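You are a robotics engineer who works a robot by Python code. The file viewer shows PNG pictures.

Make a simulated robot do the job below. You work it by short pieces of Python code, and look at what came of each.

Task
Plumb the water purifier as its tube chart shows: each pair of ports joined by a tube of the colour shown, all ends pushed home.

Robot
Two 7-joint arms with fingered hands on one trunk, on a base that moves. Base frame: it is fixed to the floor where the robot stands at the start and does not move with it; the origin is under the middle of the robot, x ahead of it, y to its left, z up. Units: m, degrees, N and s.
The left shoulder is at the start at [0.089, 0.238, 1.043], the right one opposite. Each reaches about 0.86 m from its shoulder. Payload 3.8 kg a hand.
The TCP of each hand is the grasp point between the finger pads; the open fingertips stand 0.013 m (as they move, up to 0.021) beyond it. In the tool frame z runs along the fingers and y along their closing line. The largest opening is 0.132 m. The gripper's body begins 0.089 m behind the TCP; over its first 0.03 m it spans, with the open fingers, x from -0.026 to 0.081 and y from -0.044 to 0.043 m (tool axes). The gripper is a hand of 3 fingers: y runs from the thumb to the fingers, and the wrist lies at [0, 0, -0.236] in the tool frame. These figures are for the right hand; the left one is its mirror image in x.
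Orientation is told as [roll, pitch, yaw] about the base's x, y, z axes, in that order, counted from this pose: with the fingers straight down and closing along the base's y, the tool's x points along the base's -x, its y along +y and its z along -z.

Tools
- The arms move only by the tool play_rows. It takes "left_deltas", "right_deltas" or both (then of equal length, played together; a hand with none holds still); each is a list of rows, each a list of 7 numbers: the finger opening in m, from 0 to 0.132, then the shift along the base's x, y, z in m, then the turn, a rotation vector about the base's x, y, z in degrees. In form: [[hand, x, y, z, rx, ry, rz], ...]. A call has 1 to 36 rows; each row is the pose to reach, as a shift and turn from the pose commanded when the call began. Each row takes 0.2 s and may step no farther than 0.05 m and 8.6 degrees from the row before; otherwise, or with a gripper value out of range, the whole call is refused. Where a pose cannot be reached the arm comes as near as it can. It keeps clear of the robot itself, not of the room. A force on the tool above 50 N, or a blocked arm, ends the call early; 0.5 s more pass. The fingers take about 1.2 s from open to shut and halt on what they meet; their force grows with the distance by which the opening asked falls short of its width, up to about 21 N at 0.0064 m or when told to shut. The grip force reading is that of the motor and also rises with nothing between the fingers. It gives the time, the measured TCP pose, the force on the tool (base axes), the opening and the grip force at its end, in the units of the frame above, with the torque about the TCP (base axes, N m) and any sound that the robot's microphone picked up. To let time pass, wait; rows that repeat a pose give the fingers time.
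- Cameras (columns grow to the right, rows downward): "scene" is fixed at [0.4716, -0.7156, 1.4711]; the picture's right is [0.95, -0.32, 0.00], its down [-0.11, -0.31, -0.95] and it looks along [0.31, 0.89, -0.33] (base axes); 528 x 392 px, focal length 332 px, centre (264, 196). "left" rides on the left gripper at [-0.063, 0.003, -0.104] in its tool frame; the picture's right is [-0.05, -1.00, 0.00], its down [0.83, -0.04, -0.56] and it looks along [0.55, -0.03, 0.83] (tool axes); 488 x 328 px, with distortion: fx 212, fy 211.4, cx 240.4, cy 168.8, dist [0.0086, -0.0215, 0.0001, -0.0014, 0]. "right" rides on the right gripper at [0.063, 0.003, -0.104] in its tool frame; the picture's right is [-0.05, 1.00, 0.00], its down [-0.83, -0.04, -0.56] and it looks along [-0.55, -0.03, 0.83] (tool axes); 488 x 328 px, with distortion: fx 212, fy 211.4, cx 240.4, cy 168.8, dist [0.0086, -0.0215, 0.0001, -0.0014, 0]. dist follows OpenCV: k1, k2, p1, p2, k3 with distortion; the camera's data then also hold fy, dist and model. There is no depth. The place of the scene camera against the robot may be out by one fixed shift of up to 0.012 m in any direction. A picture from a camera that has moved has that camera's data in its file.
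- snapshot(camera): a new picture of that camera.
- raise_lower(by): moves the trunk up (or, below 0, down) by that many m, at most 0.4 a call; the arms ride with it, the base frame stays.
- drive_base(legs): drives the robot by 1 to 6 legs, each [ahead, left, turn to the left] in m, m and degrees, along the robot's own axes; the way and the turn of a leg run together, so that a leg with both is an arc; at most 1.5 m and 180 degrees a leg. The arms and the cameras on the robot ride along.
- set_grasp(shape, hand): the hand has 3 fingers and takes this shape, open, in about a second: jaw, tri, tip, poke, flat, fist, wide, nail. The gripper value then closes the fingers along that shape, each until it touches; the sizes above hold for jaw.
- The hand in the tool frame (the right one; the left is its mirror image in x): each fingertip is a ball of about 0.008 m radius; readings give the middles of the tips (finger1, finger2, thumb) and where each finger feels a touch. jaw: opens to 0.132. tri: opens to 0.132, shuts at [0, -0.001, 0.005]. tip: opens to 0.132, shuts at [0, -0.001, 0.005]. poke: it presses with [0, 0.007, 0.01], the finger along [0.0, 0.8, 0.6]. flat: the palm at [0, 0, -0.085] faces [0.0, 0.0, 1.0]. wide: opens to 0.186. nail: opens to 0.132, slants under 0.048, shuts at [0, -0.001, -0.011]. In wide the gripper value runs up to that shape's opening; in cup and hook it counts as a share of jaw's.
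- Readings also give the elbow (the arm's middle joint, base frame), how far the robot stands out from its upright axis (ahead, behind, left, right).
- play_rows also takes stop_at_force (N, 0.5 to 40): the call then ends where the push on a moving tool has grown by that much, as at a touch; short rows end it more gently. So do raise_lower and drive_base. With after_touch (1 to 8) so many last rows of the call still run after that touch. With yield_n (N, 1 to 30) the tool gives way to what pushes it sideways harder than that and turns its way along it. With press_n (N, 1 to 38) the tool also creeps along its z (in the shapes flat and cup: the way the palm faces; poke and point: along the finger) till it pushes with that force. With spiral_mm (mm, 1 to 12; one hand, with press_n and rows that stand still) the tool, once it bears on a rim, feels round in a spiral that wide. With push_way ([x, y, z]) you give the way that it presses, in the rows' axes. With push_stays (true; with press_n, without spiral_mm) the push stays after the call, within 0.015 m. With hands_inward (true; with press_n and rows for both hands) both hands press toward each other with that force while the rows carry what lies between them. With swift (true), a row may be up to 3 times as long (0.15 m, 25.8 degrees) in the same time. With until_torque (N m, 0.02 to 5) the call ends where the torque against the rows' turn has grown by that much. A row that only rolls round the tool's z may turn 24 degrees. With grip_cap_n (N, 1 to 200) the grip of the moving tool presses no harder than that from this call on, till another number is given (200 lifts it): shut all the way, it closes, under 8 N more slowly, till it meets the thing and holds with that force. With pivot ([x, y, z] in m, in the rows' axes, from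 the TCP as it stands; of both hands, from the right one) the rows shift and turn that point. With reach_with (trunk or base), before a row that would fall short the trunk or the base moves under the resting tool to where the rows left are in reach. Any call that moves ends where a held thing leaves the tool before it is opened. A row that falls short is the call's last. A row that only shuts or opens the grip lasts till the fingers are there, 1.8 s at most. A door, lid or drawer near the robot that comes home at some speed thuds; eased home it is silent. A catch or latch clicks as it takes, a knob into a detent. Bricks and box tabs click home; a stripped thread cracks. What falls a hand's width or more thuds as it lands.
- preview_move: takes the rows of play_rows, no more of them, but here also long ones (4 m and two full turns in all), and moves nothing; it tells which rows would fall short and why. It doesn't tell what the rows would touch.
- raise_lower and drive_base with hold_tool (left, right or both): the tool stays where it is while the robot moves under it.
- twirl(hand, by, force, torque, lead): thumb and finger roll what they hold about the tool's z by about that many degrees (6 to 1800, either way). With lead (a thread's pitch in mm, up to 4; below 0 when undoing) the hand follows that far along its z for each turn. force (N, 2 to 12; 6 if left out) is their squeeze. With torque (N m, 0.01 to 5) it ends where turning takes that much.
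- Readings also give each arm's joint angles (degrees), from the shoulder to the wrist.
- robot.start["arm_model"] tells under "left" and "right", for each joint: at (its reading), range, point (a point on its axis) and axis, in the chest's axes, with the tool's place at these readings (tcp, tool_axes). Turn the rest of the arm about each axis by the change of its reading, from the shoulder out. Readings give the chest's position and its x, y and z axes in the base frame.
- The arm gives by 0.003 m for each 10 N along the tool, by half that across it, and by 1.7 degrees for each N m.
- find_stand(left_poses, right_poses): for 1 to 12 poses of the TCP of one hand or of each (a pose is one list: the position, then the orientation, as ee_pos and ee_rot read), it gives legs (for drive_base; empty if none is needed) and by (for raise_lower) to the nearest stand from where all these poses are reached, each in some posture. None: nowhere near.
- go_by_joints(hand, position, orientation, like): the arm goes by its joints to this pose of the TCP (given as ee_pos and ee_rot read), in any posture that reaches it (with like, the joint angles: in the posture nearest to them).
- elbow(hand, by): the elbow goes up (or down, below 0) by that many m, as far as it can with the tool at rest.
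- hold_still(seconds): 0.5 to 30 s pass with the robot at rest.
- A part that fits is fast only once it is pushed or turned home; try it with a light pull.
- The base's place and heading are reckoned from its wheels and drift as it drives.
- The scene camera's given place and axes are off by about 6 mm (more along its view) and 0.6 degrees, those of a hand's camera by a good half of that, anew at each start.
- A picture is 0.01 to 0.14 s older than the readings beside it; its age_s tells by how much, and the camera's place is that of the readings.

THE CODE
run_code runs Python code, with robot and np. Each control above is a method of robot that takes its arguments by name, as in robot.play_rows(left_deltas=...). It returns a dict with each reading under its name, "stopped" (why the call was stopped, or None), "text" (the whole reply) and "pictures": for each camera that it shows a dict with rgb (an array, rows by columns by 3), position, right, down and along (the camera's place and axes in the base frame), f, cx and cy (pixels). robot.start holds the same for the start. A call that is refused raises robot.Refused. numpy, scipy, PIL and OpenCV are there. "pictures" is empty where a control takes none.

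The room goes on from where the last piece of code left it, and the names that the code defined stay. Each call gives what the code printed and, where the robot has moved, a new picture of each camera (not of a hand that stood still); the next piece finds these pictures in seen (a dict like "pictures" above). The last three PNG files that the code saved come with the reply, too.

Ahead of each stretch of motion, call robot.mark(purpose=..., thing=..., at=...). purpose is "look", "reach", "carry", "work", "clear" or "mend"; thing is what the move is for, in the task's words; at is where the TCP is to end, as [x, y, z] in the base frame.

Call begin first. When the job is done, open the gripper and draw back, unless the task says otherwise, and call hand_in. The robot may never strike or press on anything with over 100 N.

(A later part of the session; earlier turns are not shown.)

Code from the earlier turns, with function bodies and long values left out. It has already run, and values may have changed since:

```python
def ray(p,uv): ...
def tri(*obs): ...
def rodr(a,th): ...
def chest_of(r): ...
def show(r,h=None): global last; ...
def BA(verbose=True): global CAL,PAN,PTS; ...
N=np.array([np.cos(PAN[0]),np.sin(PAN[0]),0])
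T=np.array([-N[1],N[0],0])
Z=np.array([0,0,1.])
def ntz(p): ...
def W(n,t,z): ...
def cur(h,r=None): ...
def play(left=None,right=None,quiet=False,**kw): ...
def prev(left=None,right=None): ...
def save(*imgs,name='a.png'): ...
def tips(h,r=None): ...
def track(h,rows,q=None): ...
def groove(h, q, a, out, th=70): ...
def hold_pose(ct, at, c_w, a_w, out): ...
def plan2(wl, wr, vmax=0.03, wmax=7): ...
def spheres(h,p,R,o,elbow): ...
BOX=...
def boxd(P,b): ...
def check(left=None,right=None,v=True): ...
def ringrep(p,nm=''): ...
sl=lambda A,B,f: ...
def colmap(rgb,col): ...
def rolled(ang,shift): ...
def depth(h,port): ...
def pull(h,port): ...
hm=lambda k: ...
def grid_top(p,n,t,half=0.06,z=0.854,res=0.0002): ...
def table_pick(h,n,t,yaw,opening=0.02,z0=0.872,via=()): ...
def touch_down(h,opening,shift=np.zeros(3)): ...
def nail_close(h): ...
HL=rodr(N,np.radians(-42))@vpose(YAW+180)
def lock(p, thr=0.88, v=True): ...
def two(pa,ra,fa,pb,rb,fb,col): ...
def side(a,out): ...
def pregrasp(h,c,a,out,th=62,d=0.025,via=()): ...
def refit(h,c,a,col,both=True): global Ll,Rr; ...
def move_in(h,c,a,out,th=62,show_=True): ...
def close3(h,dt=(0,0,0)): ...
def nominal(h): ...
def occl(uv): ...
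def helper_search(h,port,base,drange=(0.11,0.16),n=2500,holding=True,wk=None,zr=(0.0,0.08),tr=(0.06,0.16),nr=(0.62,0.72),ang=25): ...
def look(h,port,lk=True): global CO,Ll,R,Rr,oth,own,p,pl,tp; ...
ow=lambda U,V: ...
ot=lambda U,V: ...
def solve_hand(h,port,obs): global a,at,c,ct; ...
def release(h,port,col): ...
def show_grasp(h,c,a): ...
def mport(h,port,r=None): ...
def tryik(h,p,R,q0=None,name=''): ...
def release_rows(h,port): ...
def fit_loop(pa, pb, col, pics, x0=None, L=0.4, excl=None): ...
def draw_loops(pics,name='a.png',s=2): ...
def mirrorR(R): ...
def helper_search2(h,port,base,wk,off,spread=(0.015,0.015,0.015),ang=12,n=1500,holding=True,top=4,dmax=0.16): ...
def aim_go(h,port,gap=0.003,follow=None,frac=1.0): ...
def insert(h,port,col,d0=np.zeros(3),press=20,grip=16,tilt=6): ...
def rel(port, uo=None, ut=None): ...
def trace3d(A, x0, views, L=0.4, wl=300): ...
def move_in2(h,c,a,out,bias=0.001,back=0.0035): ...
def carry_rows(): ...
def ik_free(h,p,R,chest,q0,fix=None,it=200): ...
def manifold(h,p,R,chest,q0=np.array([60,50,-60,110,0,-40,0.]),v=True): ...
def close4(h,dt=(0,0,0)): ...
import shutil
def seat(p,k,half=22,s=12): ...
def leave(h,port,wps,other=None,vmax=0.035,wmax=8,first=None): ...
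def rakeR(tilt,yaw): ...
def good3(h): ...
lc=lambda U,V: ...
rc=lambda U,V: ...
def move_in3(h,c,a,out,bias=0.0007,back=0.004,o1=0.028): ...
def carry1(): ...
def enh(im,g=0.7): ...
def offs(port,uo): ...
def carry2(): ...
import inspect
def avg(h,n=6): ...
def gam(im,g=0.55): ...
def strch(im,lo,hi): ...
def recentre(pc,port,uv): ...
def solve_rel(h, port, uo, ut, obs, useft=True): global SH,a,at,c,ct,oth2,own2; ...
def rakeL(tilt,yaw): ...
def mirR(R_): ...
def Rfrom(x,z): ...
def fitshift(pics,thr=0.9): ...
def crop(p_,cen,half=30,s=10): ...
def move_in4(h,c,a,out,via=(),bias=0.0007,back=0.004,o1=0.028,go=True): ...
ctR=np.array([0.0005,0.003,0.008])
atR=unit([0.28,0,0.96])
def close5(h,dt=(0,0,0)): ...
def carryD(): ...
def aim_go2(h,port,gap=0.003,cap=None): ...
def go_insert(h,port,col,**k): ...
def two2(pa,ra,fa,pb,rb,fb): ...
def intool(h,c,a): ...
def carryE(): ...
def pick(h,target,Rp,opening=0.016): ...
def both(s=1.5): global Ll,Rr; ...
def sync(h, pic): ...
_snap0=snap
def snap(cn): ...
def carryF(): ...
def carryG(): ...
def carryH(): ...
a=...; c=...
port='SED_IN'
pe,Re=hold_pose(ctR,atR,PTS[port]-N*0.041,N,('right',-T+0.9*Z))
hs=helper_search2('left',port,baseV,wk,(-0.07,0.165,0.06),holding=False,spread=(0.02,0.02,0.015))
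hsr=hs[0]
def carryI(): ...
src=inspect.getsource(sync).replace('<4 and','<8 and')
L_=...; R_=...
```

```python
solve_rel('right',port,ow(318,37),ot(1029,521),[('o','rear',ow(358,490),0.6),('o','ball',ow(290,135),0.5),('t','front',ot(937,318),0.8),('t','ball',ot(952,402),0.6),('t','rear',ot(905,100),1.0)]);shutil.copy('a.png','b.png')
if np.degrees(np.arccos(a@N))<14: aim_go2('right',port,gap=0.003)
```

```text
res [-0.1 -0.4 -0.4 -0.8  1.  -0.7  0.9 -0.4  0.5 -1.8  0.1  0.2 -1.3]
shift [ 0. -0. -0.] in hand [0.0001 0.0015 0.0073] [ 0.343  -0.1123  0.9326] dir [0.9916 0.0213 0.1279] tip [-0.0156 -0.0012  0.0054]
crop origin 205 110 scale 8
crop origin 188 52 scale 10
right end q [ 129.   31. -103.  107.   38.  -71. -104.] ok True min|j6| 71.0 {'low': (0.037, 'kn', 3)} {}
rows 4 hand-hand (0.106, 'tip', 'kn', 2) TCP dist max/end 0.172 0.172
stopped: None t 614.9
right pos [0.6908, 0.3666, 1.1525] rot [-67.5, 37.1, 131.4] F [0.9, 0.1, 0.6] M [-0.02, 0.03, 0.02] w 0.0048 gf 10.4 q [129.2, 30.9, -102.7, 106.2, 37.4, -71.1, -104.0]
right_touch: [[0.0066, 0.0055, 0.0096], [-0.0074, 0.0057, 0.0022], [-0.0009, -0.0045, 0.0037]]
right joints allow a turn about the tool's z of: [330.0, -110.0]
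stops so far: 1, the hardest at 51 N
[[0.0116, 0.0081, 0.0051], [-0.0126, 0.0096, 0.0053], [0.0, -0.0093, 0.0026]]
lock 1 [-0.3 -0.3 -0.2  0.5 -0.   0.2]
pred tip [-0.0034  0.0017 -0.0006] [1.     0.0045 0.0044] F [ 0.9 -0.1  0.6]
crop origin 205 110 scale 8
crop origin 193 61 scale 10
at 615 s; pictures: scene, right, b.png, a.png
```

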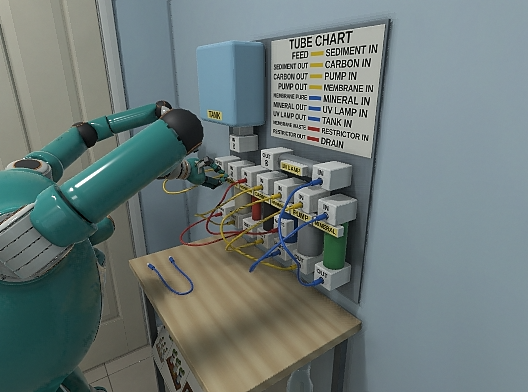

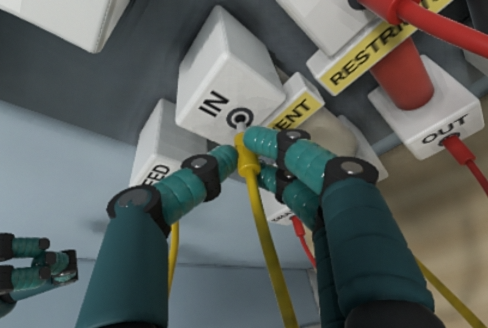

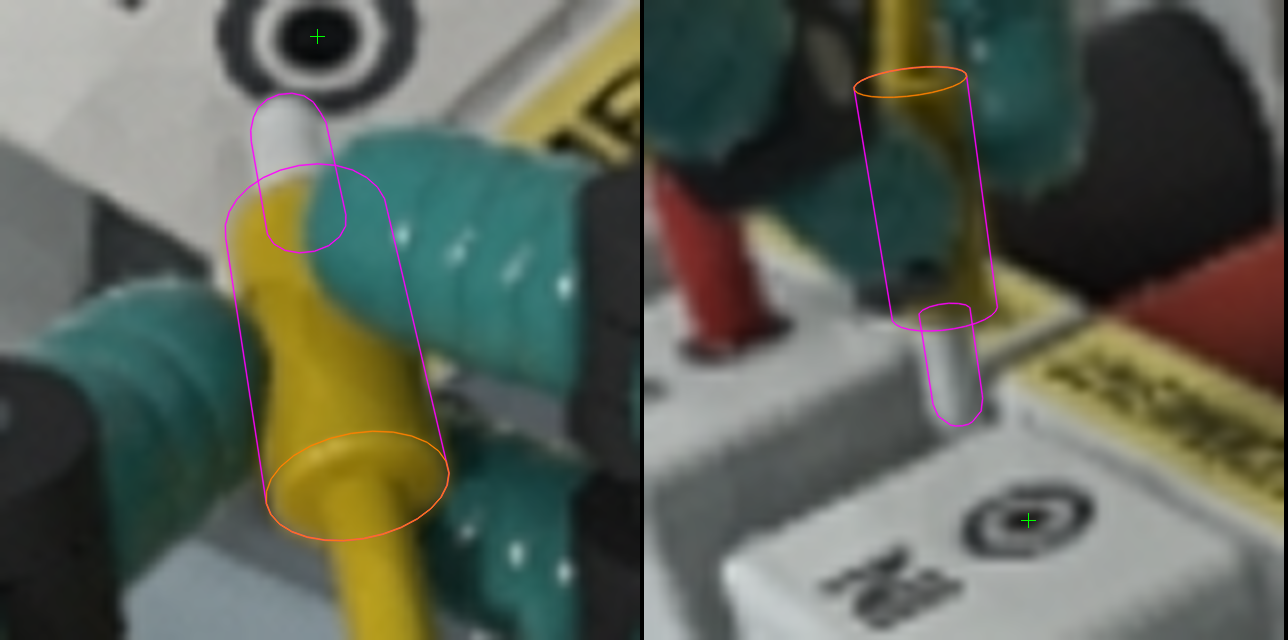

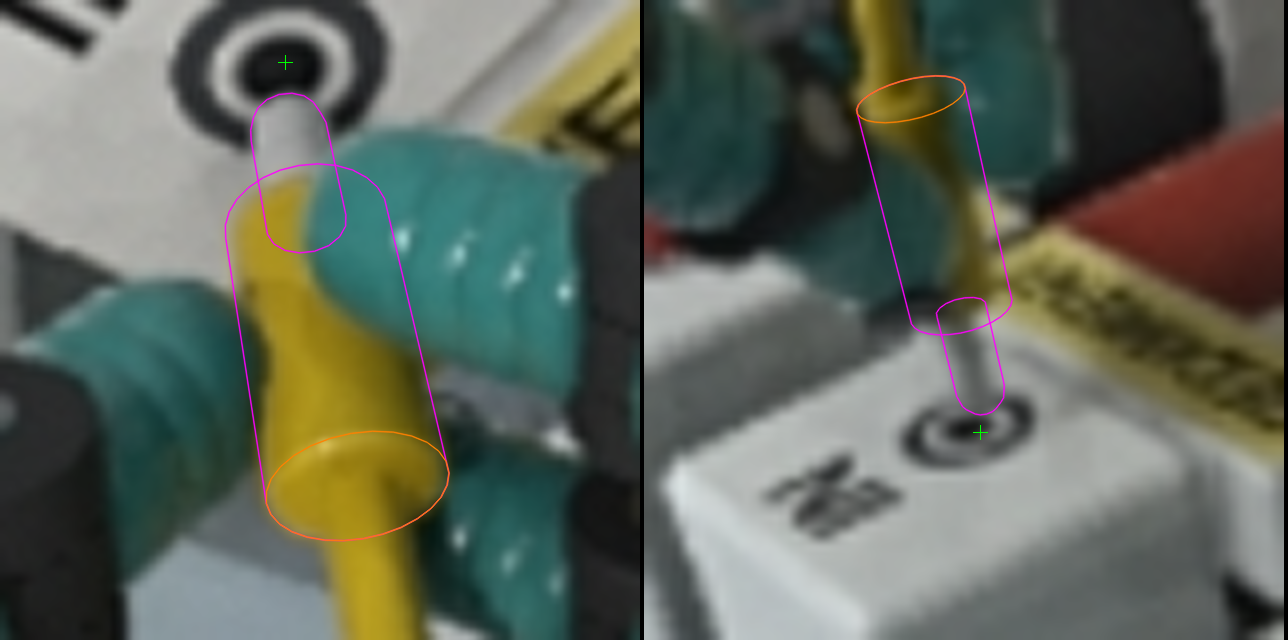

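```python
solve_rel('right',port,ow(281,68),ot(968,430),[('o','rear',ow(356,490),0.6),('o','ball',ow(290,135),0.5),('t','front',ot(945,308),0.8),('t','ball',ot(962,383),0.6),('t','rear',ot(898,100),1.0)]);shutil.copy('a.png','b.png')
go_insert('right',port,'yellow',press=20,grip=16,tilt=5)
```

```text
res [ 0.2  0.2 -0.1 -0.4  0.2 -0.4  0.7  0.2 -0.3 -0.5  0.1  0.2 -1.3]
shift [ 0.0002 -0.0005 -0.0001] in hand [0.0001 0.0015 0.0071] [ 0.3435 -0.1081  0.9329] dir [1.     0.0015 0.0015] tip [-0.0034  0.0011 -0.0008]
crop origin 205 110 scale 8
crop origin 193 61 scale 10
d0 [-0.     -0.0011  0.0008]
stopped: stopped in row 5 (right hand): the force on the tool changed by as much as was asked; the commanded pose now lies on the row's line, as far along as the tool got t 616.4
right pos [0.7017, 0.3662, 1.154] rot [-67.6, 37.3, 131.3] F [2.9, 0.4, 0.6] M [-0.01, -0.04, -0.03] w 0.0044 gf 9.9 q [128.7, 31.0, -103.0, 104.5, 37.1, -69.6, -104.9]
right_touch: [[0.0063, 0.0053, 0.0102], [-0.0074, 0.0054, 0.0025], [-0.0001, -0.0038, 0.0038]]
right joints allow a turn about the tool's z of: [330.0, -110.0]
stops so far: 1, the hardest at 51 N
stopped in row 5 (right hand): the force on the tool changed by as much as was asked; the commanded pose now lies on the row's line, as far along as the tool got
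depth [0.0079 0.0003 0.0011] [[0.0116, 0.0081, 0.0051], [-0.0126, 0.0096, 0.0053], [0.0, -0.0093, 0.0026]]
F [ 2.9 -0.4  0.6] Mport [-0.019 -0.006 -0.018]
stopped: None t 618.5
right pos [0.7109, 0.3723, 1.1536] rot [-72.0, 38.8, 126.2] F [-16.5, -6.3, -0.1] M [-0.03, 0.08, -0.17] w 0.0058 gf 15.8 q [127.7, 28.0, -104.2, 101.4, 34.0, -72.7, -103.2]
left_mean force: [-0.52, -0.14, -0.26]
right_mean force: [-17.08, -7.33, -0.22]
right_touch: [[0.009, 0.0076, 0.0118], [-0.0065, 0.0053, 0.0035], [0.0001, -0.0019, 0.0026]]
right joints allow a turn about the tool's z of: [320.0, -110.0]
heard: snap
stops so far: 1, the hardest at 51 N
depth [0.0185 0.0023 0.003 ] [[0.0118, 0.0103, 0.0053], [-0.0117, 0.0077, 0.0033], [0.0006, -0.0079, 0.0024]]
F [-17.6  -1.6  -0.1] Mport [-0.001  0.016 -0.082]
stopped: None t 619.8
right pos [0.7093, 0.3697, 1.1532] rot [-72.5, 38.8, 125.5] F [4.7, 3.6, -0.1] M [0.05, -0.05, 0.01] w 0.0033 gf 12.2 q [128.0, 28.1, -104.0, 102.9, 33.6, -74.4, -102.2]
left_mean force: [-0.23, -0.02, -0.07]
right_mean force: [-0.85, 1.52, 0.77]
right_touch: [[0.0069, 0.0063, 0.0082], [-0.007, 0.0057, 0.0025], [0.0004, -0.0021, 0.0038]]
right joints allow a turn about the tool's z of: [320.0, -110.0]
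stops so far: 1, the hardest at 51 N
pulled: depth [ 0.0163 -0.      0.0028] F [ 5.5  2.2 -0.1]
True
lock 1 [-0.3 -0.2 -0.2  0.5 -0.   0.2]
pred tip [ 0.0145 -0.0011  0.0031] [ 0.9959 -0.0475  0.0767] F [ 5.5  2.2 -0.1]
crop origin 205 110 scale 8
crop origin 193 74 scale 10
at 620 s; pictures: scene, right, b.png, a.png
```

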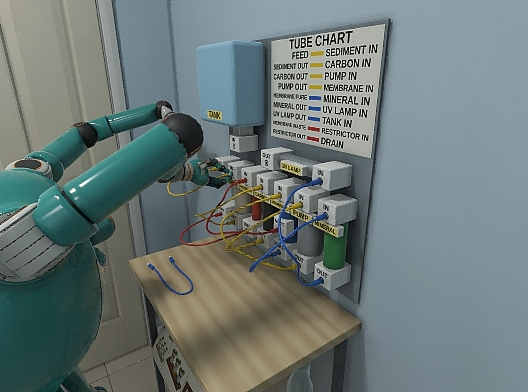

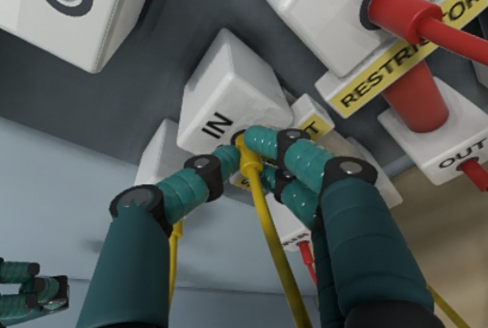

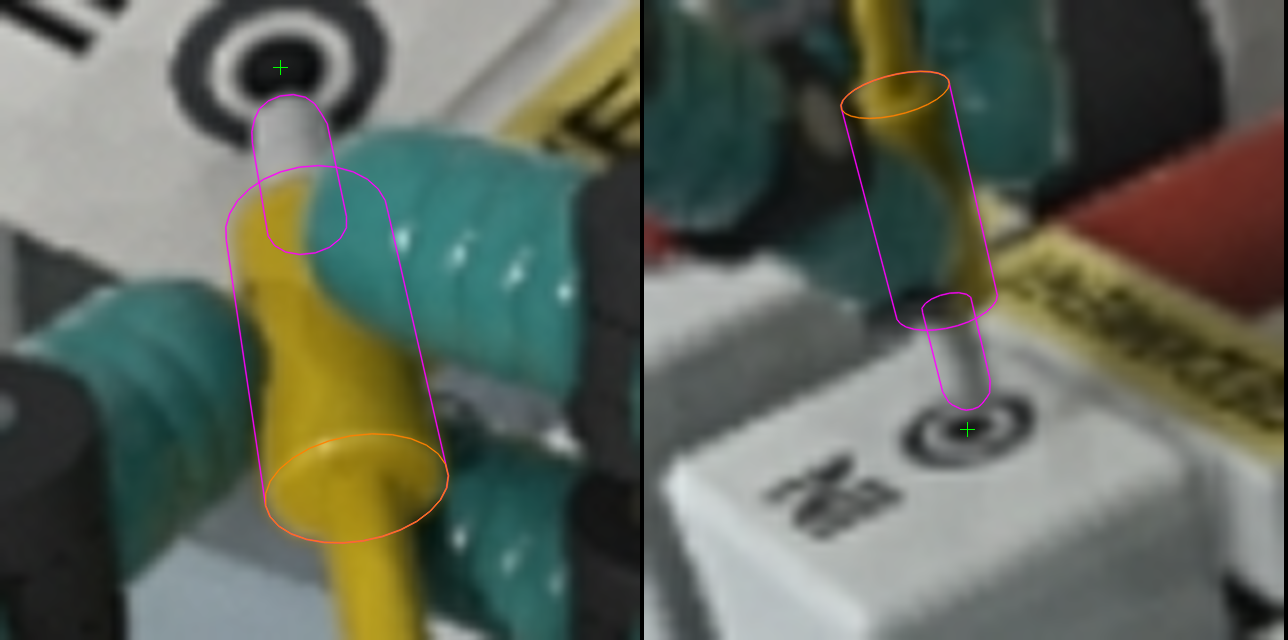

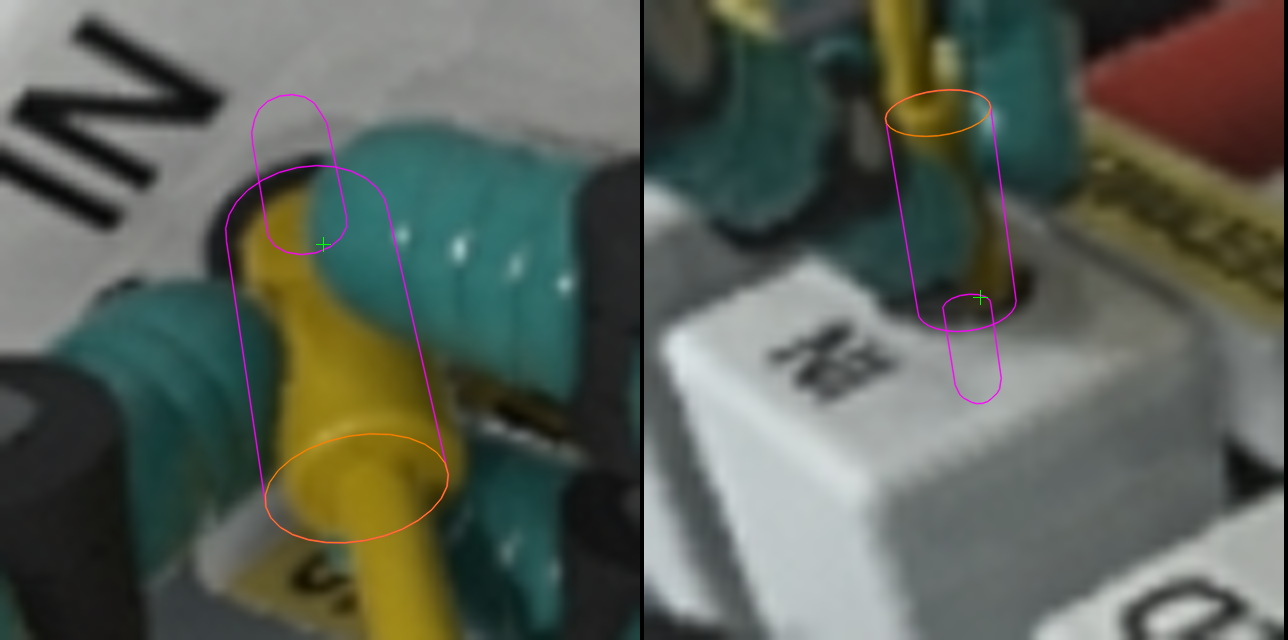

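```python
pL,RL=cur('left');pR,RR=cur('right');ch=chest_of(last);THING='blue tube'
Rp=rakeL(4,0);P1=W(0.555,0.015,0.895)
Rw=groove('right',W(0.53,0.25,0.99),-Z,-T+0.3*N,th=58)[1]
wr=[(W(0.72,0.115,1.195),sl(RR,Rw,0.05),0.03),(W(0.68,0.05,1.22),sl(RR,Rw,0.25),0.03),(W(0.655,-0.02,1.225),sl(RR,Rw,0.45),0.03),(W(0.645,-0.06,1.225),sl(RR,Rw,0.55),0.03)]
wl=[(pL+W(-0.02,0.02,0.005),RL,0),(W(0.63,0.37,1.22),sl(RL,Rp,0.25),0.0),(W(0.52,0.28,1.12),sl(RL,Rp,0.62),0.01),(W(0.515,0.11,0.98),sl(RL,Rp,0.92),0.016),(P1,Rp,0.016)]
rows=leave('right',port,wr,wl,vmax=0.04);check(**rows);r=prev(**rows);tk=track('left',rows['left']);print([(t[1],round(t[0][3]),round(t[0][4])) for t in tk][::2])
if 'every row' in r['text'] and all(t[1] for t in tk):
    robot.mark(purpose='reach',thing='last blue tube',at=(P1-Z*0.045).tolist());r=play(**rows);Ll=snap('left');Rr=snap('right')
    save(grid_top(Ll,0.555,0.025),grid_top(Rr,0.555,0.025));print([ntz(t) for t in tips('left')])
```

```text
sleeve in tool [-0.0006  0.0024  0.0068]
left end q [103.  25. -88. 104.  87. -75.  11.] ok True min|j6| 71.0 {} {}
right end q [ 133.   79.  -87.  117.  109.  -69. -142.] ok True min|j6| 66.0 {'low': (0.021, 'kn', 0)} {'low': (0.007, 'tip', 0)}
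rows 20 hand-hand (0.076, 'wrist', 'kn', 19) TCP dist max/end 0.35 0.35
20 rows: every row is in reach
left fingertips at the last pose, as now bent (base frame): [[0.518, 0.162, 0.906], [0.541, 0.169, 0.907], [0.527, 0.173, 0.907]]
right fingertips at the last pose, as now bent (base frame): [[0.64, 0.107, 1.215], [0.624, 0.125, 1.216], [0.642, 0.125, 1.227]]
[(True, 74, 150), (True, 77, 150), (True, 91, 146), (True, 107, 139), (True, 124, 130), (True, 136, 119), (True, 139, 105), (True, 135, 95), (True, 124, 90), (True, 109, 87)]
stopped: None t 626.6
left pos [0.5288, 0.1683, 0.8945] rot [-0.1, 3.9, -164.3] F [0.4, -0.4, -0.1] M [0.0, 0.01, -0.01] w 0.0145 gf 0.1 q [102.0, 25.3, -88.3, 104.3, 86.6, -75.4, 10.3]
right pos [0.634, 0.1191, 1.2244] rot [-33.2, -0.9, 135.9] F [0.7, 0.0, -0.1] M [0.01, 0.0, -0.02] w 0.0309 gf 0.1 q [132.2, 79.4, -86.3, 116.7, 108.5, -68.7, -141.7]
left joints allow a turn about the tool's z of: [180.0, -160.0]
right joints allow a turn about the tool's z of: [320.0, -30.0]
stops so far: 1, the hardest at 51 N
[array([0.5405, 0.    , 0.9047]), array([0.5653, 0.0002, 0.9063]), array([0.5522, 0.0318, 0.9073])]
at 627 s; pictures: scene, right, left, a.png
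```

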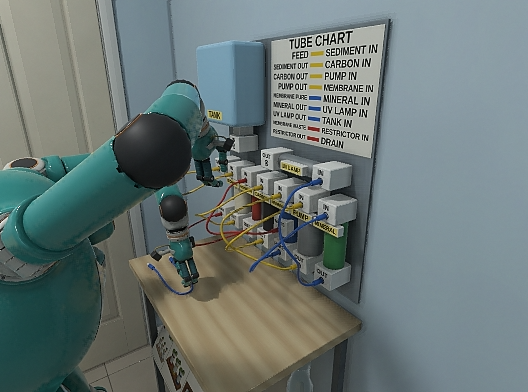

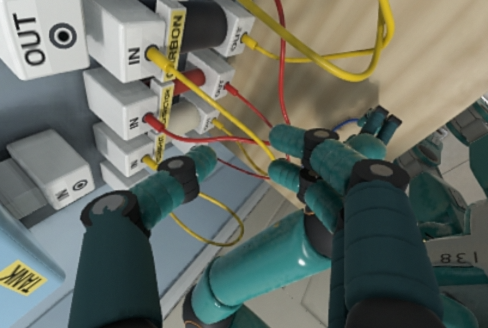

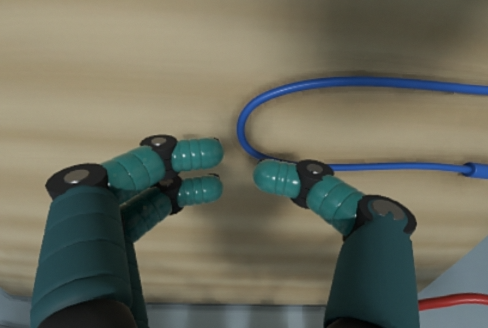

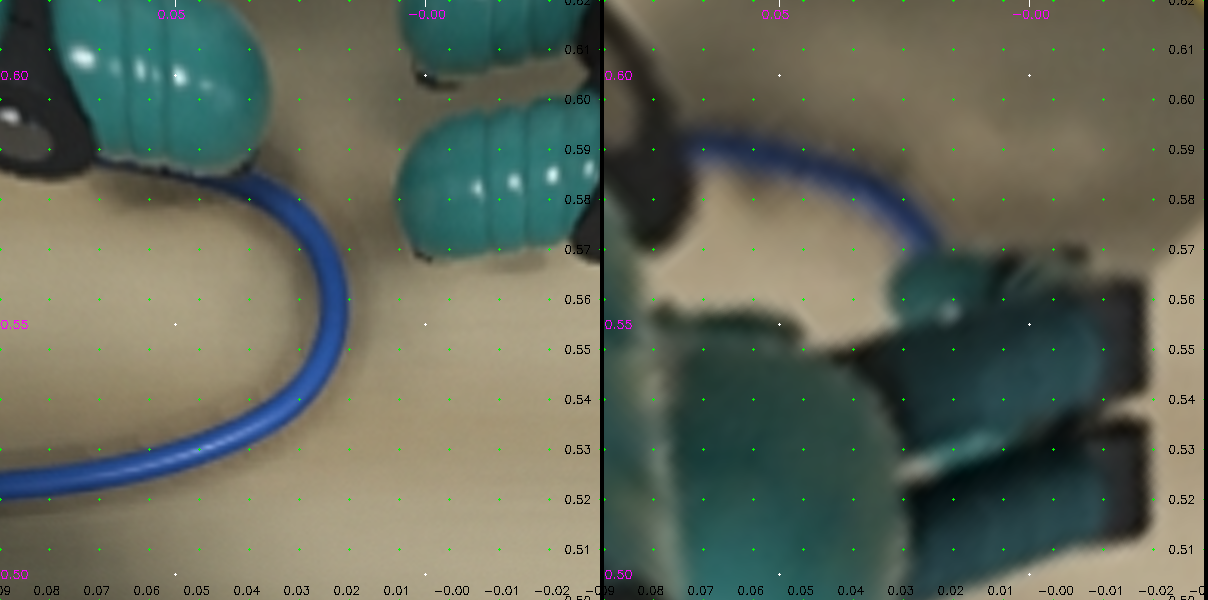

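```python
for u in [(243,228),(225,245),(225,205)]:
    o_,d_=ray(Rr,u);print([ntz(o_+d_*(t-o_@T)/(d_@T)).round(3).tolist() for t in (0.18,0.21,0.24)])
ch=chest_of(last);qL=np.array([101,99,-63,120,146,-71,-43.]);qR=np.array([105,27,-77,94,100,-56,-114.])
for ph in (W(0.50,0.24,1.30),W(0.51,0.22,1.36)):
    tryik('left',ph,HL,qL);pg,Rg=groove('right',ph+W(0.03,0.015,-0.205),-Z,-T+0.35*N,th=58);tryik('right',pg,Rg,qR)
port='TANK_IN';pe,Re=hold_pose(ctR,atR,PTS[port]-N*0.041,N,('right',-T+0.1*Z));tryik('right',pe,Re,np.array([129,14,-104,94,28,-76,-80.]))
pi_,Ri_=hold_pose(ctR,atR,PTS[port]-N*0.008,N,('right',-T+0.1*Z));print(sorted((round(float(boxd(ntz(c_),BOX['tank'])-r_),3),n_) for n_,c_,r_ in spheres('right',pi_,Ri_,0.03,pi_+Ri_@[0,0,-0.236]))[:4])
pi_,Ri_=hold_pose(ctR,atR,PTS[port]-N*0.008,N,('right',-T+0.6*Z));print(sorted((round(float(boxd(ntz(c_),BOX['tank'])-r_),3),n_) for n_,c_,r_ in spheres('right',pi_,Ri_,0.03,pi_+Ri_@[0,0,-0.236]))[:4])
```

```text
[[0.603, 0.18, 1.114], [0.601, 0.21, 1.096], [0.599, 0.24, 1.077]]
[[0.609, 0.18, 1.159], [0.607, 0.21, 1.145], [0.606, 0.24, 1.131]]
[[0.653, 0.18, 1.103], [0.656, 0.21, 1.084], [0.658, 0.24, 1.065]]
 left True [112.  96. -57. 112. 151. -83. -32.] margin 13.0 elbow [0.33 0.59 1.32] wrist dist 0.397
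 right True [ 110.   28.  -69.   95.  114.  -64. -111.] margin 49.0 elbow [ 0.55 -0.16  1.27] wrist dist 0.463
 left True [119.  86. -55. 100. 149. -89. -25.] margin 15.0 elbow [0.37 0.56 1.34] wrist dist 0.442
 right True [ 114.   32.  -66.   92.  120.  -70. -113.] margin 44.0 elbow [ 0.54 -0.17  1.3 ] wrist dist 0.475
 right True [ 131.   41. -101.  116.   22.  -74.  -68.] margin 28.0 elbow [ 0.5  -0.2   1.38] wrist dist 0.38
[(-0.001, 'kn'), (0.009, 'kn'), (0.013, 'tip'), (0.055, 'palm')]
[(0.002, 'kn'), (0.009, 'kn'), (0.017, 'tip'), (0.046, 'cam')]
at 627 s; pictures: none, as the robot has not moved
```

```python
Rp=rakeL(2,0);f=pick('left',W(0.5545,0.0195,0.862),Rp)
pL,RL=cur('left');pR,RR=cur('right');ph=W(0.51,0.23,1.35);pw=W(0.555,0.085,1.18)
wl=[(pL+W(-0.003,0.002,0.025),RL,0),(W(0.52,0.07,0.96),sl(RL,HL,0.2),0),(W(0.51,0.17,1.10),sl(RL,HL,0.55),0),(W(0.51,0.22,1.25),sl(RL,HL,0.88),0),(ph,HL,0)]
wr=[(pR,RR,0.03),(pR,RR,0.03),(W(0.635,-0.06,1.225),sl(RR,Rw,0.1),0.03),(W(0.585,0.01,1.205),sl(RR,Rw,0.65),0.03),(pw,Rw,0.03)]
L_,R_=plan2(wl,wr,vmax=0.03,wmax=6.5);L_=[[0,0,0,0.002,0,0,0]]+L_;R_=[[0.03,0,0,0,0,0,0]]+R_;check(L_,R_);r=prev(L_,R_)
print([(t[1],round(t[0][3]),round(t[0][4])) for t in track('left',L_)][::2])
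if 'every row' in r['text']:
    robot.mark(purpose='carry',thing='blue tube',at=ph.tolist())
    r=play(L_,R_);print(r['left_fingertips'])
```

```text
left end q [ 99.  24. -90. 102.  85. -73.   9.] ok True min|j6| 73.0 {'table': (0.011, 'kn', 2)} {'table': (-0.002, 'tip', 2)}
rows 3 hand-hand (0.081, 'wrist', 'kn', 0) TCP dist max/end 0.383 0.383
stopped: None t 627.6
left pos [0.5304, 0.1698, 0.8611] rot [0.2, 1.8, -164.2] F [0.0, 0.4, 1.0] M [0.04, -0.02, -0.04] w 0.0145 gf 0.0 q [98.2, 24.3, -90.1, 101.6, 84.9, -73.2, 8.0]
left joints allow a turn about the tool's z of: [180.0, -160.0]
stops so far: 1, the hardest at 51 N
stopped: stopped in row 5 (left hand): the force on the tool changed by as much as was asked; the commanded pose now lies on the row's line, as far along as the tool got t 629.3
left pos [0.5281, 0.1707, 0.8482] rot [0.2, 1.7, -164.2] F [-0.1, 0.4, 0.9] M [-0.05, 0.02, 0.0] w 0.0152 gf 0.0 q [96.8, 23.9, -91.1, 101.4, 83.2, -72.4, 8.4]
left_touch: [[-0.0124, 0.0138, -0.0037], -, -]
left joints allow a turn about the tool's z of: [180.0, -180.0]
stops so far: 1, the hardest at 51 N
stopped in row 5 (left hand): the force on the tool changed by as much as was asked; the commanded pose now lies on the row's line, as far along as the tool got
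[array([0.5419, 0.0043, 0.8585]), array([0.5668, 0.0035, 0.859 ]), array([0.5543, 0.0366, 0.8603])]
stopped: None t 631.0
left pos [0.5274, 0.1705, 0.8481] rot [0.2, 1.7, -164.2] F [1.1, -0.4, 3.3] M [-0.03, -0.01, 0.01] w 0.0002 gf 6.2 q [96.8, 23.9, -91.0, 101.4, 83.3, -72.5, 8.4]
left_mean force: [0.66, -1.04, 3.89]
left_touch: [[-0.0127, 0.0061, -0.0023], -, -]
right_mean force: [-0.26, -0.19, 0.17]
left joints allow a turn about the tool's z of: [180.0, -180.0]
stops so far: 1, the hardest at 51 N
[[-0.0121, 0.0059, -0.0095], [0.0124, 0.0055, -0.0097], [-0.0001, -0.0102, -0.0114]]
left end q [112.  86. -47. 102. 148. -90. -24.] ok True min|j6| 71.0 {'table': (-0.001, 'kn', 0)} {'table': (-0.014, 'tip', 0)}
right end q [ 124.   60.  -84.  106.  141.  -65. -130.] ok True min|j6| 65.0 {} {}
rows 21 hand-hand (0.094, 'wrist', 'kn', 2) TCP dist max/end 0.392 0.228
21 rows: every row is in reach
left fingertips at the last pose, as now bent (base frame): [[0.415, 0.36, 1.36], [0.438, 0.367, 1.359], [0.423, 0.375, 1.35]]
right fingertips at the last pose, as now bent (base frame): [[0.496, 0.214, 1.17], [0.485, 0.231, 1.183], [0.531, 0.248, 1.177]]
[(True, 102, 84), (True, 108, 86), (True, 119, 89), (True, 127, 95), (True, 132, 103), (True, 133, 114), (True, 130, 125), (True, 125, 135), (True, 118, 142), (True, 109, 146), (True, 102, 148)]
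stopped: None t 635.6
left pos [0.4263, 0.3616, 1.3488] rot [41.9, -0.2, -163.9] F [-0.8, -0.4, -1.2] M [-0.01, -0.03, 0.0] w 0.0002 gf 5.8 q [110.7, 86.2, -46.2, 101.8, 147.4, -90.4, -23.9]
right pos [0.5119, 0.2335, 1.1815] rot [-0.1, -32.0, 122.5] F [-0.6, 0.4, 0.0] M [-0.02, 0.03, -0.02] w 0.0309 gf 0.0 q [124.2, 60.3, -84.4, 105.5, 140.8, -64.9, -130.5]
left joints allow a turn about the tool's z of: [170.0, -210.0]
right joints allow a turn about the tool's z of: [320.0, -50.0]
stops so far: 1, the hardest at 51 N
[[-0.0114, 0.006, -0.0091], [0.0124, 0.0059, -0.0089], [0.0001, -0.0091, -0.0116]]
at 636 s; pictures: scene, right, left
```

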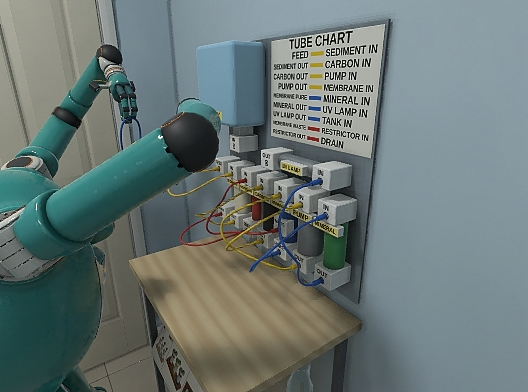

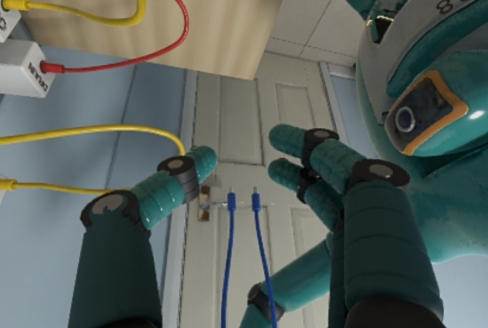

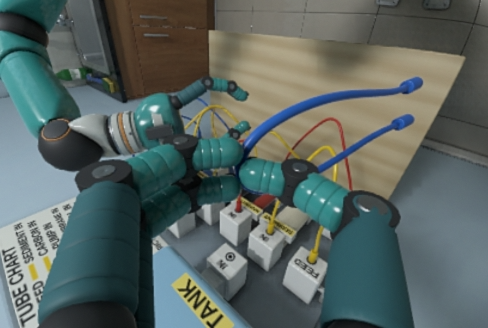

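```python
both()
```

```text
at 637 s; pictures: a.png
```

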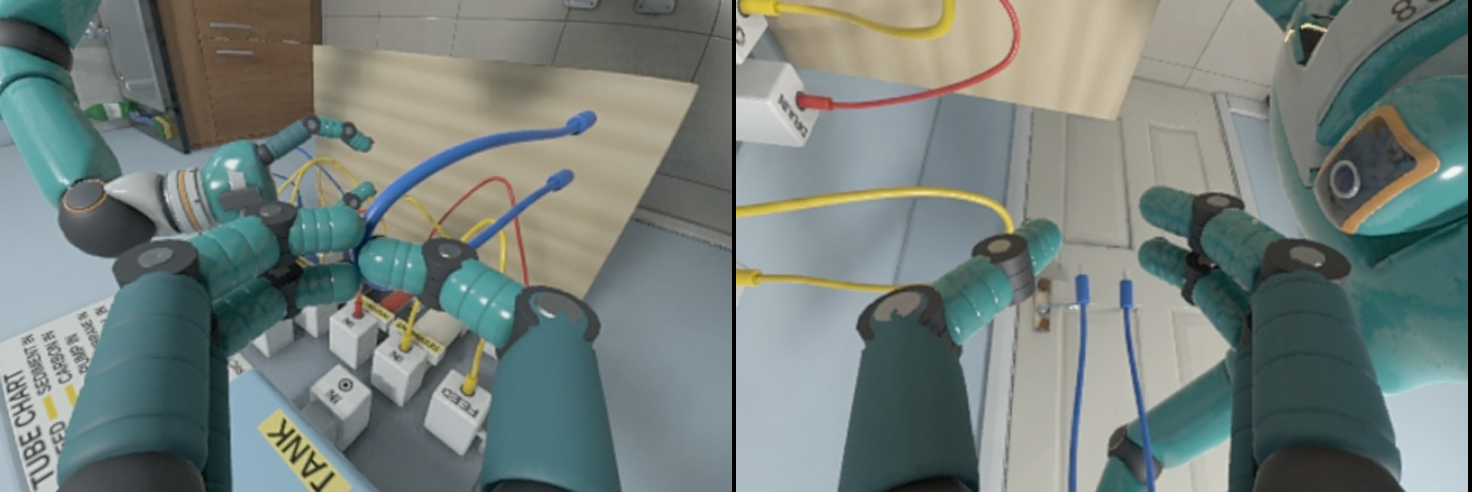

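```python
L1,R1=Ll,Rr;Ll=snap('left');Rr=snap('right');print((np.abs(Ll['rgb'].astype(int)-L1['rgb']).max(axis=2)>45).sum());save(enh(crop(Ll,(375,120),20,15)),enh(crop(Rr,(244,192),30,10)))
```

```text
0
crop origin 355 100 scale 15
crop origin 214 162 scale 10
at 637 s; pictures: a.png
```

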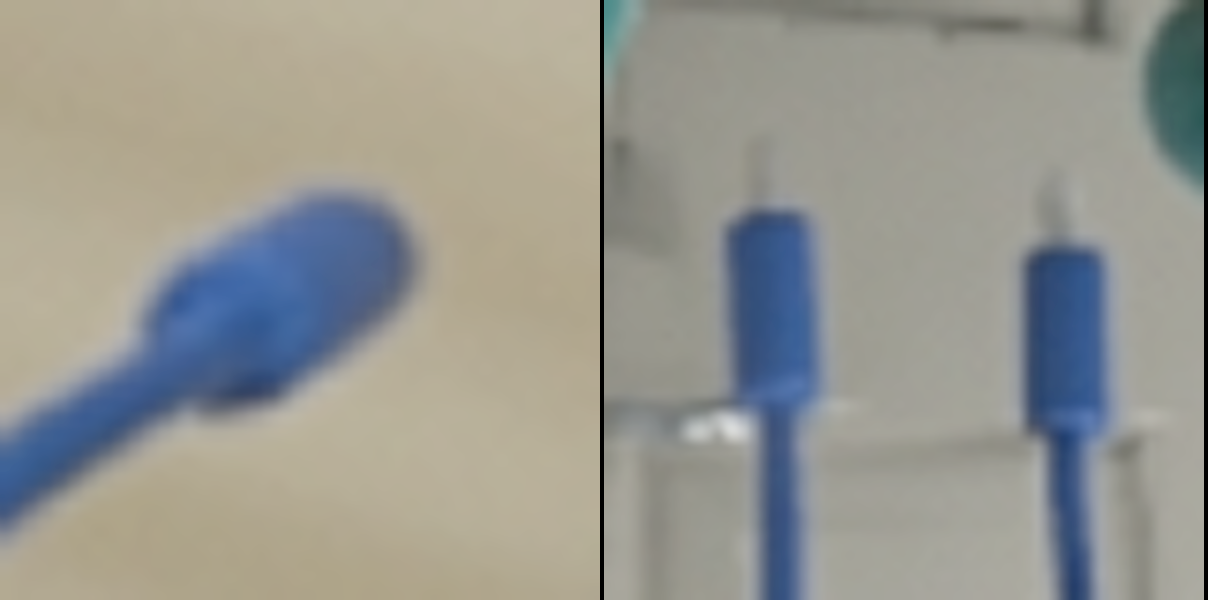

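```python
c,a=two2(Ll,(370.2,122),(377.5,117.9),Rr,(231.4,201.3),(230.4,184));shutil.copy('a.png','b.png')
print('other',ntz(tri((Ll,(383,84.5)),(Rr,(260.2,204.2)))[0]))
ringrep(Ll,'L');port='TANK_IN';ch=chest_of(last)
pe,Re=hold_pose(ctR,atR,PTS[port]-N*0.041,N,('right',Z-0.55*T));tryik('right',pe,Re,np.array([129,14,-104,94,28,-76,-80.]))
pi_,Ri_=hold_pose(ctR,atR,PTS[port]-N*0.008,N,('right',Z-0.55*T));print(sorted((round(float(boxd(ntz(c_),BOX['tank'])-r_),3),n_) for n_,c_,r_ in spheres('right',pi_,Ri_,0.03,pi_+Ri_@[0,0,-0.236]))[:4])
wk=spheres('right',pe,Re,0,pe+Re@[0,0,-0.236])
hs=helper_search2('left',port,rodr(T,np.radians(-45))@HL,wk,(-0.105,0.13,0.035),holding=True,dmax=0.175)
move_in4('right',c,a,-T+0.7*N,go=False)
```

```text
res [-0.   0.7  0.   0.8  0.9 -0.2  0.7 -0.2]
tri err [0.0005, 0.0005] [0.0006, 0.0006] len 0.026 c [0.5267 0.2567 1.1429] a [ 0.0351  0.0786 -0.9963]
crop origin 348 95 scale 10
crop origin 206 167 scale 10
other [0.4856 0.2542 1.1589]
L TANK_IN 0.98 [-1.1 -0.6]; 
 right True [ 148.   34. -111.  107.   50.  -64. -122.] margin 22.0 elbow [ 0.44 -0.15  1.45] wrist dist 0.415
[(0.011, 'kn'), (0.014, 'kn'), (0.027, 'tip'), (0.038, 'kn')]
helper [0.71  0.275 1.297] z [ 0.5  -0.76 -0.41] x [ 0.62 -0.02  0.79] clear 27 view 54 [[203.0, 87.0], [216.0, 97.0], [229.0, 108.0]] [ 83.  90. -41. 101. 130. -52. -82.]
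helper [0.708 0.258 1.301] z [ 0.58 -0.66 -0.48] x [0.65 0.02 0.76] clear 27 view 49 [[195.0, 86.0], [208.0, 97.0], [220.0, 108.0]] [ 90.  89. -45. 107. 115. -53. -62.]
helper [0.703 0.277 1.299] z [ 0.61 -0.63 -0.48] x [ 0.62 -0.    0.79] clear 29 view 50 [[182.0, 86.0], [195.0, 96.0], [207.0, 106.0]] [ 89.  92. -44. 108. 116. -53. -65.]
helper [0.703 0.276 1.295] z [ 0.6  -0.66 -0.44] x [0.6  0.01 0.8 ] clear 30 view 50 [[187.0, 86.0], [200.0, 96.0], [213.0, 105.0]] [ 86.  94. -44. 109. 119. -48. -69.]
right end q [ 123.   31.  -81.   87.  140.  -62. -142.] ok True min|j6| 62.0 {} {}
rows 9 hand-hand (0.046, 'tip', 'body', 8) TCP dist max/end 0.221 0.202
9 rows: every row is in reach
right fingertips at the last pose, as now bent (base frame): [[0.431, 0.369, 1.139], [0.415, 0.381, 1.152], [0.453, 0.411, 1.15]]
at 637 s; pictures: scene, a.png, b.png
```

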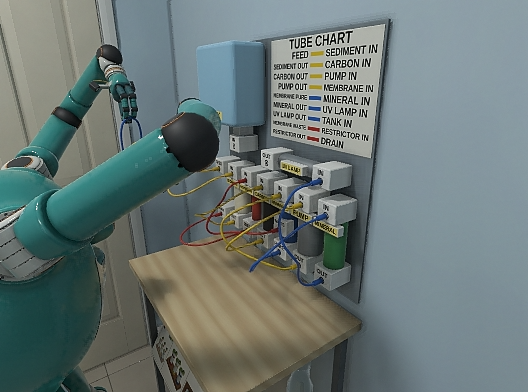

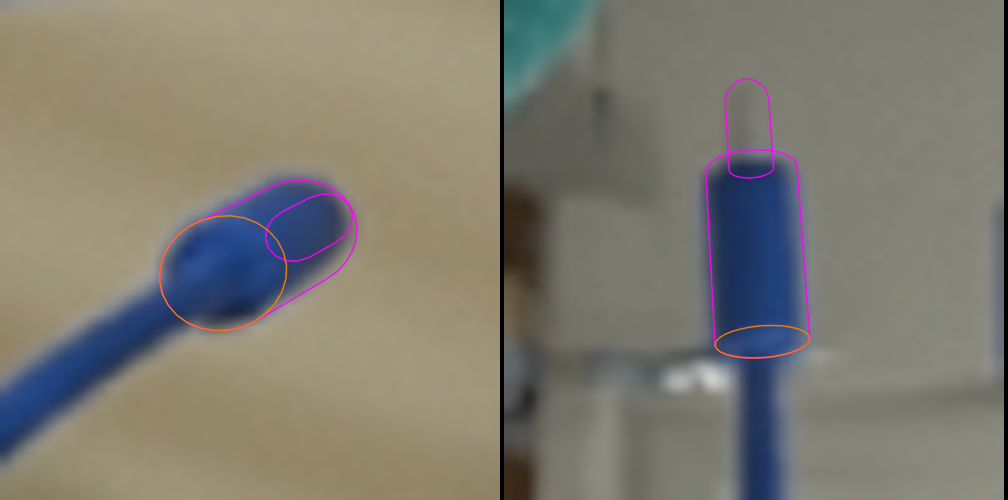

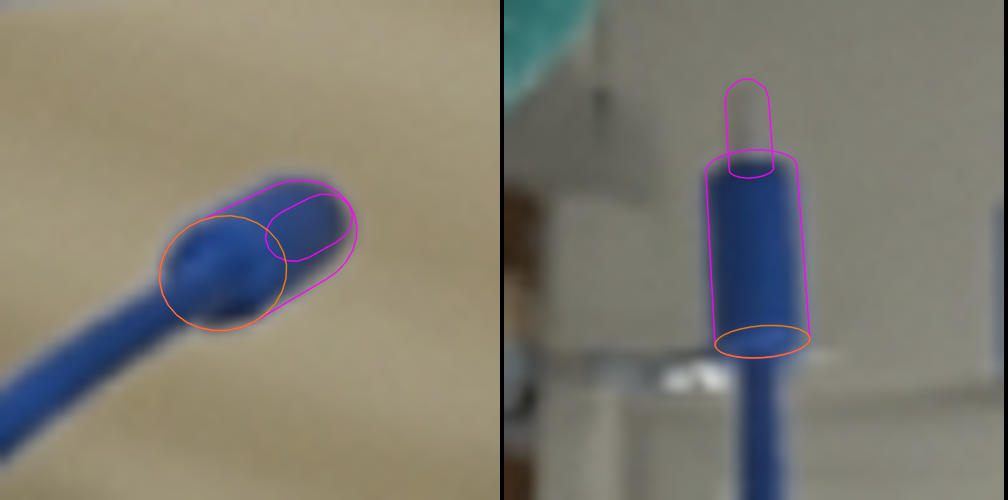

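```python
move_in4('right',c,a,-T+0.7*N)
hsr=hs[0]
def carryJ():
    pL,RL=cur('left');pR,RR=cur('right')
    wr=[(pR+W(0.055,-0.02,0.04),sl(RR,Re,0.3),0),(W(0.665,0.165,1.24),sl(RR,Re,0.8),0),(pe-N*0.035,Re,0),(pe,Re,0)]
    wl=[(pL+W(0.05,0.075,0.01),sl(RL,hsr[1],0.3),0),(W(0.64,0.31,1.33),sl(RL,hsr[1],0.75),0),(hsr[0]+W(-0.03,0.008,0.008),hsr[1],0),(hsr[0],hsr[1],0)]
    L_,R_=plan2(wl,wr,vmax=0.03,wmax=7.5);return L_,[[0]+r_[1:] for r_ in R_]
L_,R_=carryJ();check(L_,R_);r=prev(L_,R_);print([t[0].round().astype(int).tolist() for t in track('right',R_)][::2])
```

```text
right end q [ 123.   31.  -81.   87.  140.  -62. -142.] ok True min|j6| 62.0 {} {}
rows 9 hand-hand (0.046, 'tip', 'body', 8) TCP dist max/end 0.221 0.202
9 rows: every row is in reach
right fingertips at the last pose, as now bent (base frame): [[0.431, 0.369, 1.139], [0.415, 0.381, 1.152], [0.453, 0.411, 1.15]]
stopped: None t 639.5
right pos [0.4399, 0.3907, 1.1515] rot [-5.1, -34.3, 144.0] F [-0.1, -0.4, -0.2] M [0.01, 0.0, 0.03] w 0.0206 gf 4.2 q [121.1, 30.1, -77.3, 86.3, 135.7, -63.9, -139.0]
right joints allow a turn about the tool's z of: [330.0, -40.0]
stops so far: 1, the hardest at 51 N
plug in tool [0.0034 0.0018 0.0058] [0.4853 0.0132 0.8742] axis at tips [0.0027 0.0017] s -0.0015 0.355
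crop origin 200 105 scale 6
crop origin 343 94 scale 10
left end q [ 86.  91. -44. 102. 131. -51. -82.] ok True min|j6| 51.0 {} {}
right end q [ 149.   34. -112.  108.   50.  -64. -122.] ok True min|j6| 64.0 {'tank': (0.03, 'kn', 16)} {}
rows 17 hand-hand (0.041, 'tip', 'body', 1) TCP dist max/end 0.196 0.147
17 rows: every row is in reach
left fingertips at the last pose, as now bent (base frame): [[0.593, 0.459, 1.293], [0.607, 0.463, 1.312], [0.604, 0.474, 1.297]]
right fingertips at the last pose, as now bent (base frame): [[0.698, 0.325, 1.255], [0.688, 0.334, 1.234], [0.683, 0.357, 1.261]]
[[123, 31, -78, 86, 134, -65, -139], [130, 31, -81, 86, 127, -67, -140], [136, 32, -84, 88, 120, -67, -140], [141, 33, -88, 93, 110, -66, -139], [146, 35, -92, 99, 100, -65, -136], [150, 36, -97, 105, 87, -64, -131], [152, 36, -103, 110, 72, -65, -126], [151, 35, -109, 112, 56, -67, -121], [149, 34, -112, 108, 50, -64, -122]]
at 639 s; pictures: scene, right, a.png
```

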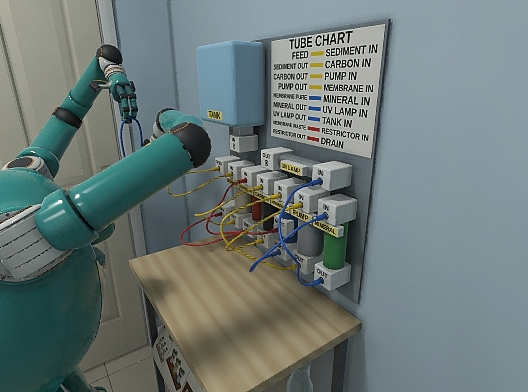

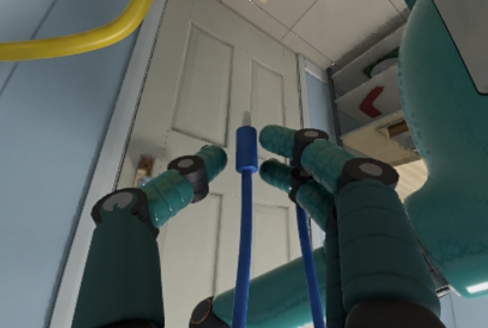

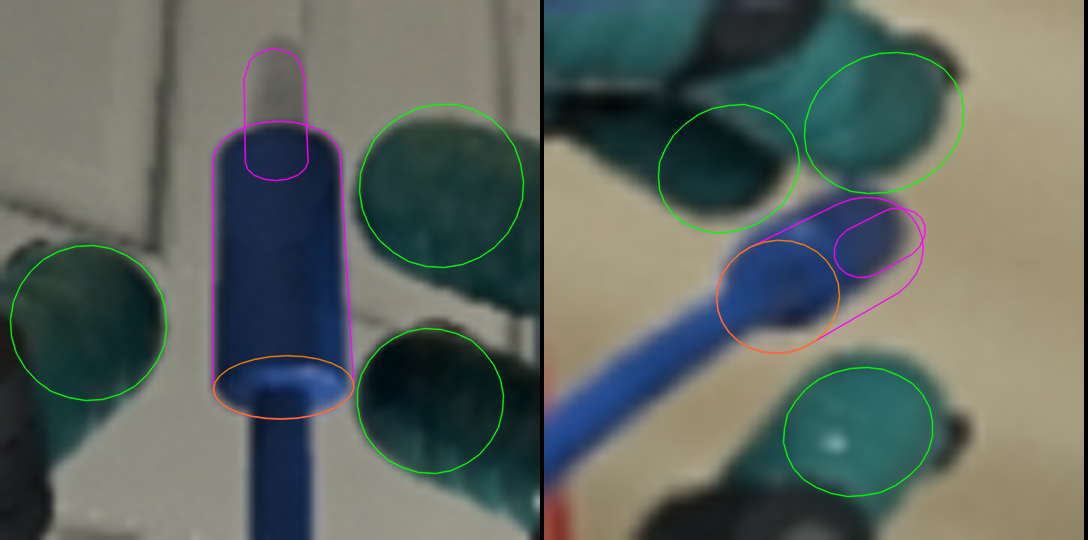

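```python
close5('right',(0.0015,0.0005,-0.0012))
if good3('right'):
    L_,R_=carryJ();robot.mark(purpose='carry',thing='blue tube to TANK IN',at=pe.tolist());r=play(L_,R_);print(r['right_fingertips']);ct,at=ctR,atR;shutil.copy('a.png','b.png');look('right',port)
```

```text
stopped: None t 641.3
right pos [0.44, 0.3897, 1.151] rot [-5.1, -34.3, 143.9] F [0.8, -0.2, 0.3] M [-0.04, 0.01, -0.01] w 0.0084 gf 10.5 q [121.0, 30.5, -77.2, 86.6, 135.7, -63.9, -139.1]
left_mean force: [0.08, -0.19, -0.34]
right_mean force: [-0.1, -0.08, 0.17]
right_touch: [[0.0071, 0.0074, 0.0096], [-0.0076, 0.0058, 0.0013], [-0.001, -0.004, 0.0046]]
right joints allow a turn about the tool's z of: [330.0, -40.0]
stops so far: 1, the hardest at 51 N
[[0.0123, 0.0103, 0.0035], [-0.0117, 0.0102, 0.0048], [0.0003, -0.0108, 0.0023]]
crop origin 201 111 scale 7
grasp ok True
stopped: None t 645.2
left pos [0.608, 0.4587, 1.2972] rot [47.5, 51.9, -166.3] F [-1.0, -0.1, -0.8] M [0.01, -0.01, -0.04] w 0.0002 gf 5.7 q [85.3, 90.4, -44.7, 101.2, 130.9, -51.1, -82.5]
right pos [0.6853, 0.3428, 1.2544] rot [-63.1, 57.0, 136.8] F [0.8, -0.3, -0.6] M [0.0, 0.02, -0.01] w 0.0058 gf 10.3 q [147.2, 33.8, -111.0, 106.8, 50.4, -64.6, -122.4]
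right_touch: [[0.0066, 0.0038, 0.0069], [-0.0073, 0.0061, 0.0035], [-0.0015, -0.0034, 0.0035]]
left joints allow a turn about the tool's z of: [100.0, -270.0]
right joints allow a turn about the tool's z of: [360.0, -70.0]
stops so far: 1, the hardest at 51 N
[[0.012, 0.005, 0.0035], [-0.0117, 0.0102, 0.0048], [0.0, -0.0095, 0.0027]]
ring seen off by [ 1.7 -2.2]
lock 1 [-0.2 -0.2 -0.4  0.5 -0.   0. ]
pred tip [-0.0153 -0.0021  0.0018] [ 1.     -0.0015 -0.0019] F [ 0.7 -0.5 -0.6]
crop origin 205 110 scale 8
crop origin 183 65 scale 10
at 645 s; pictures: scene, right, left, b.png, a.png
```

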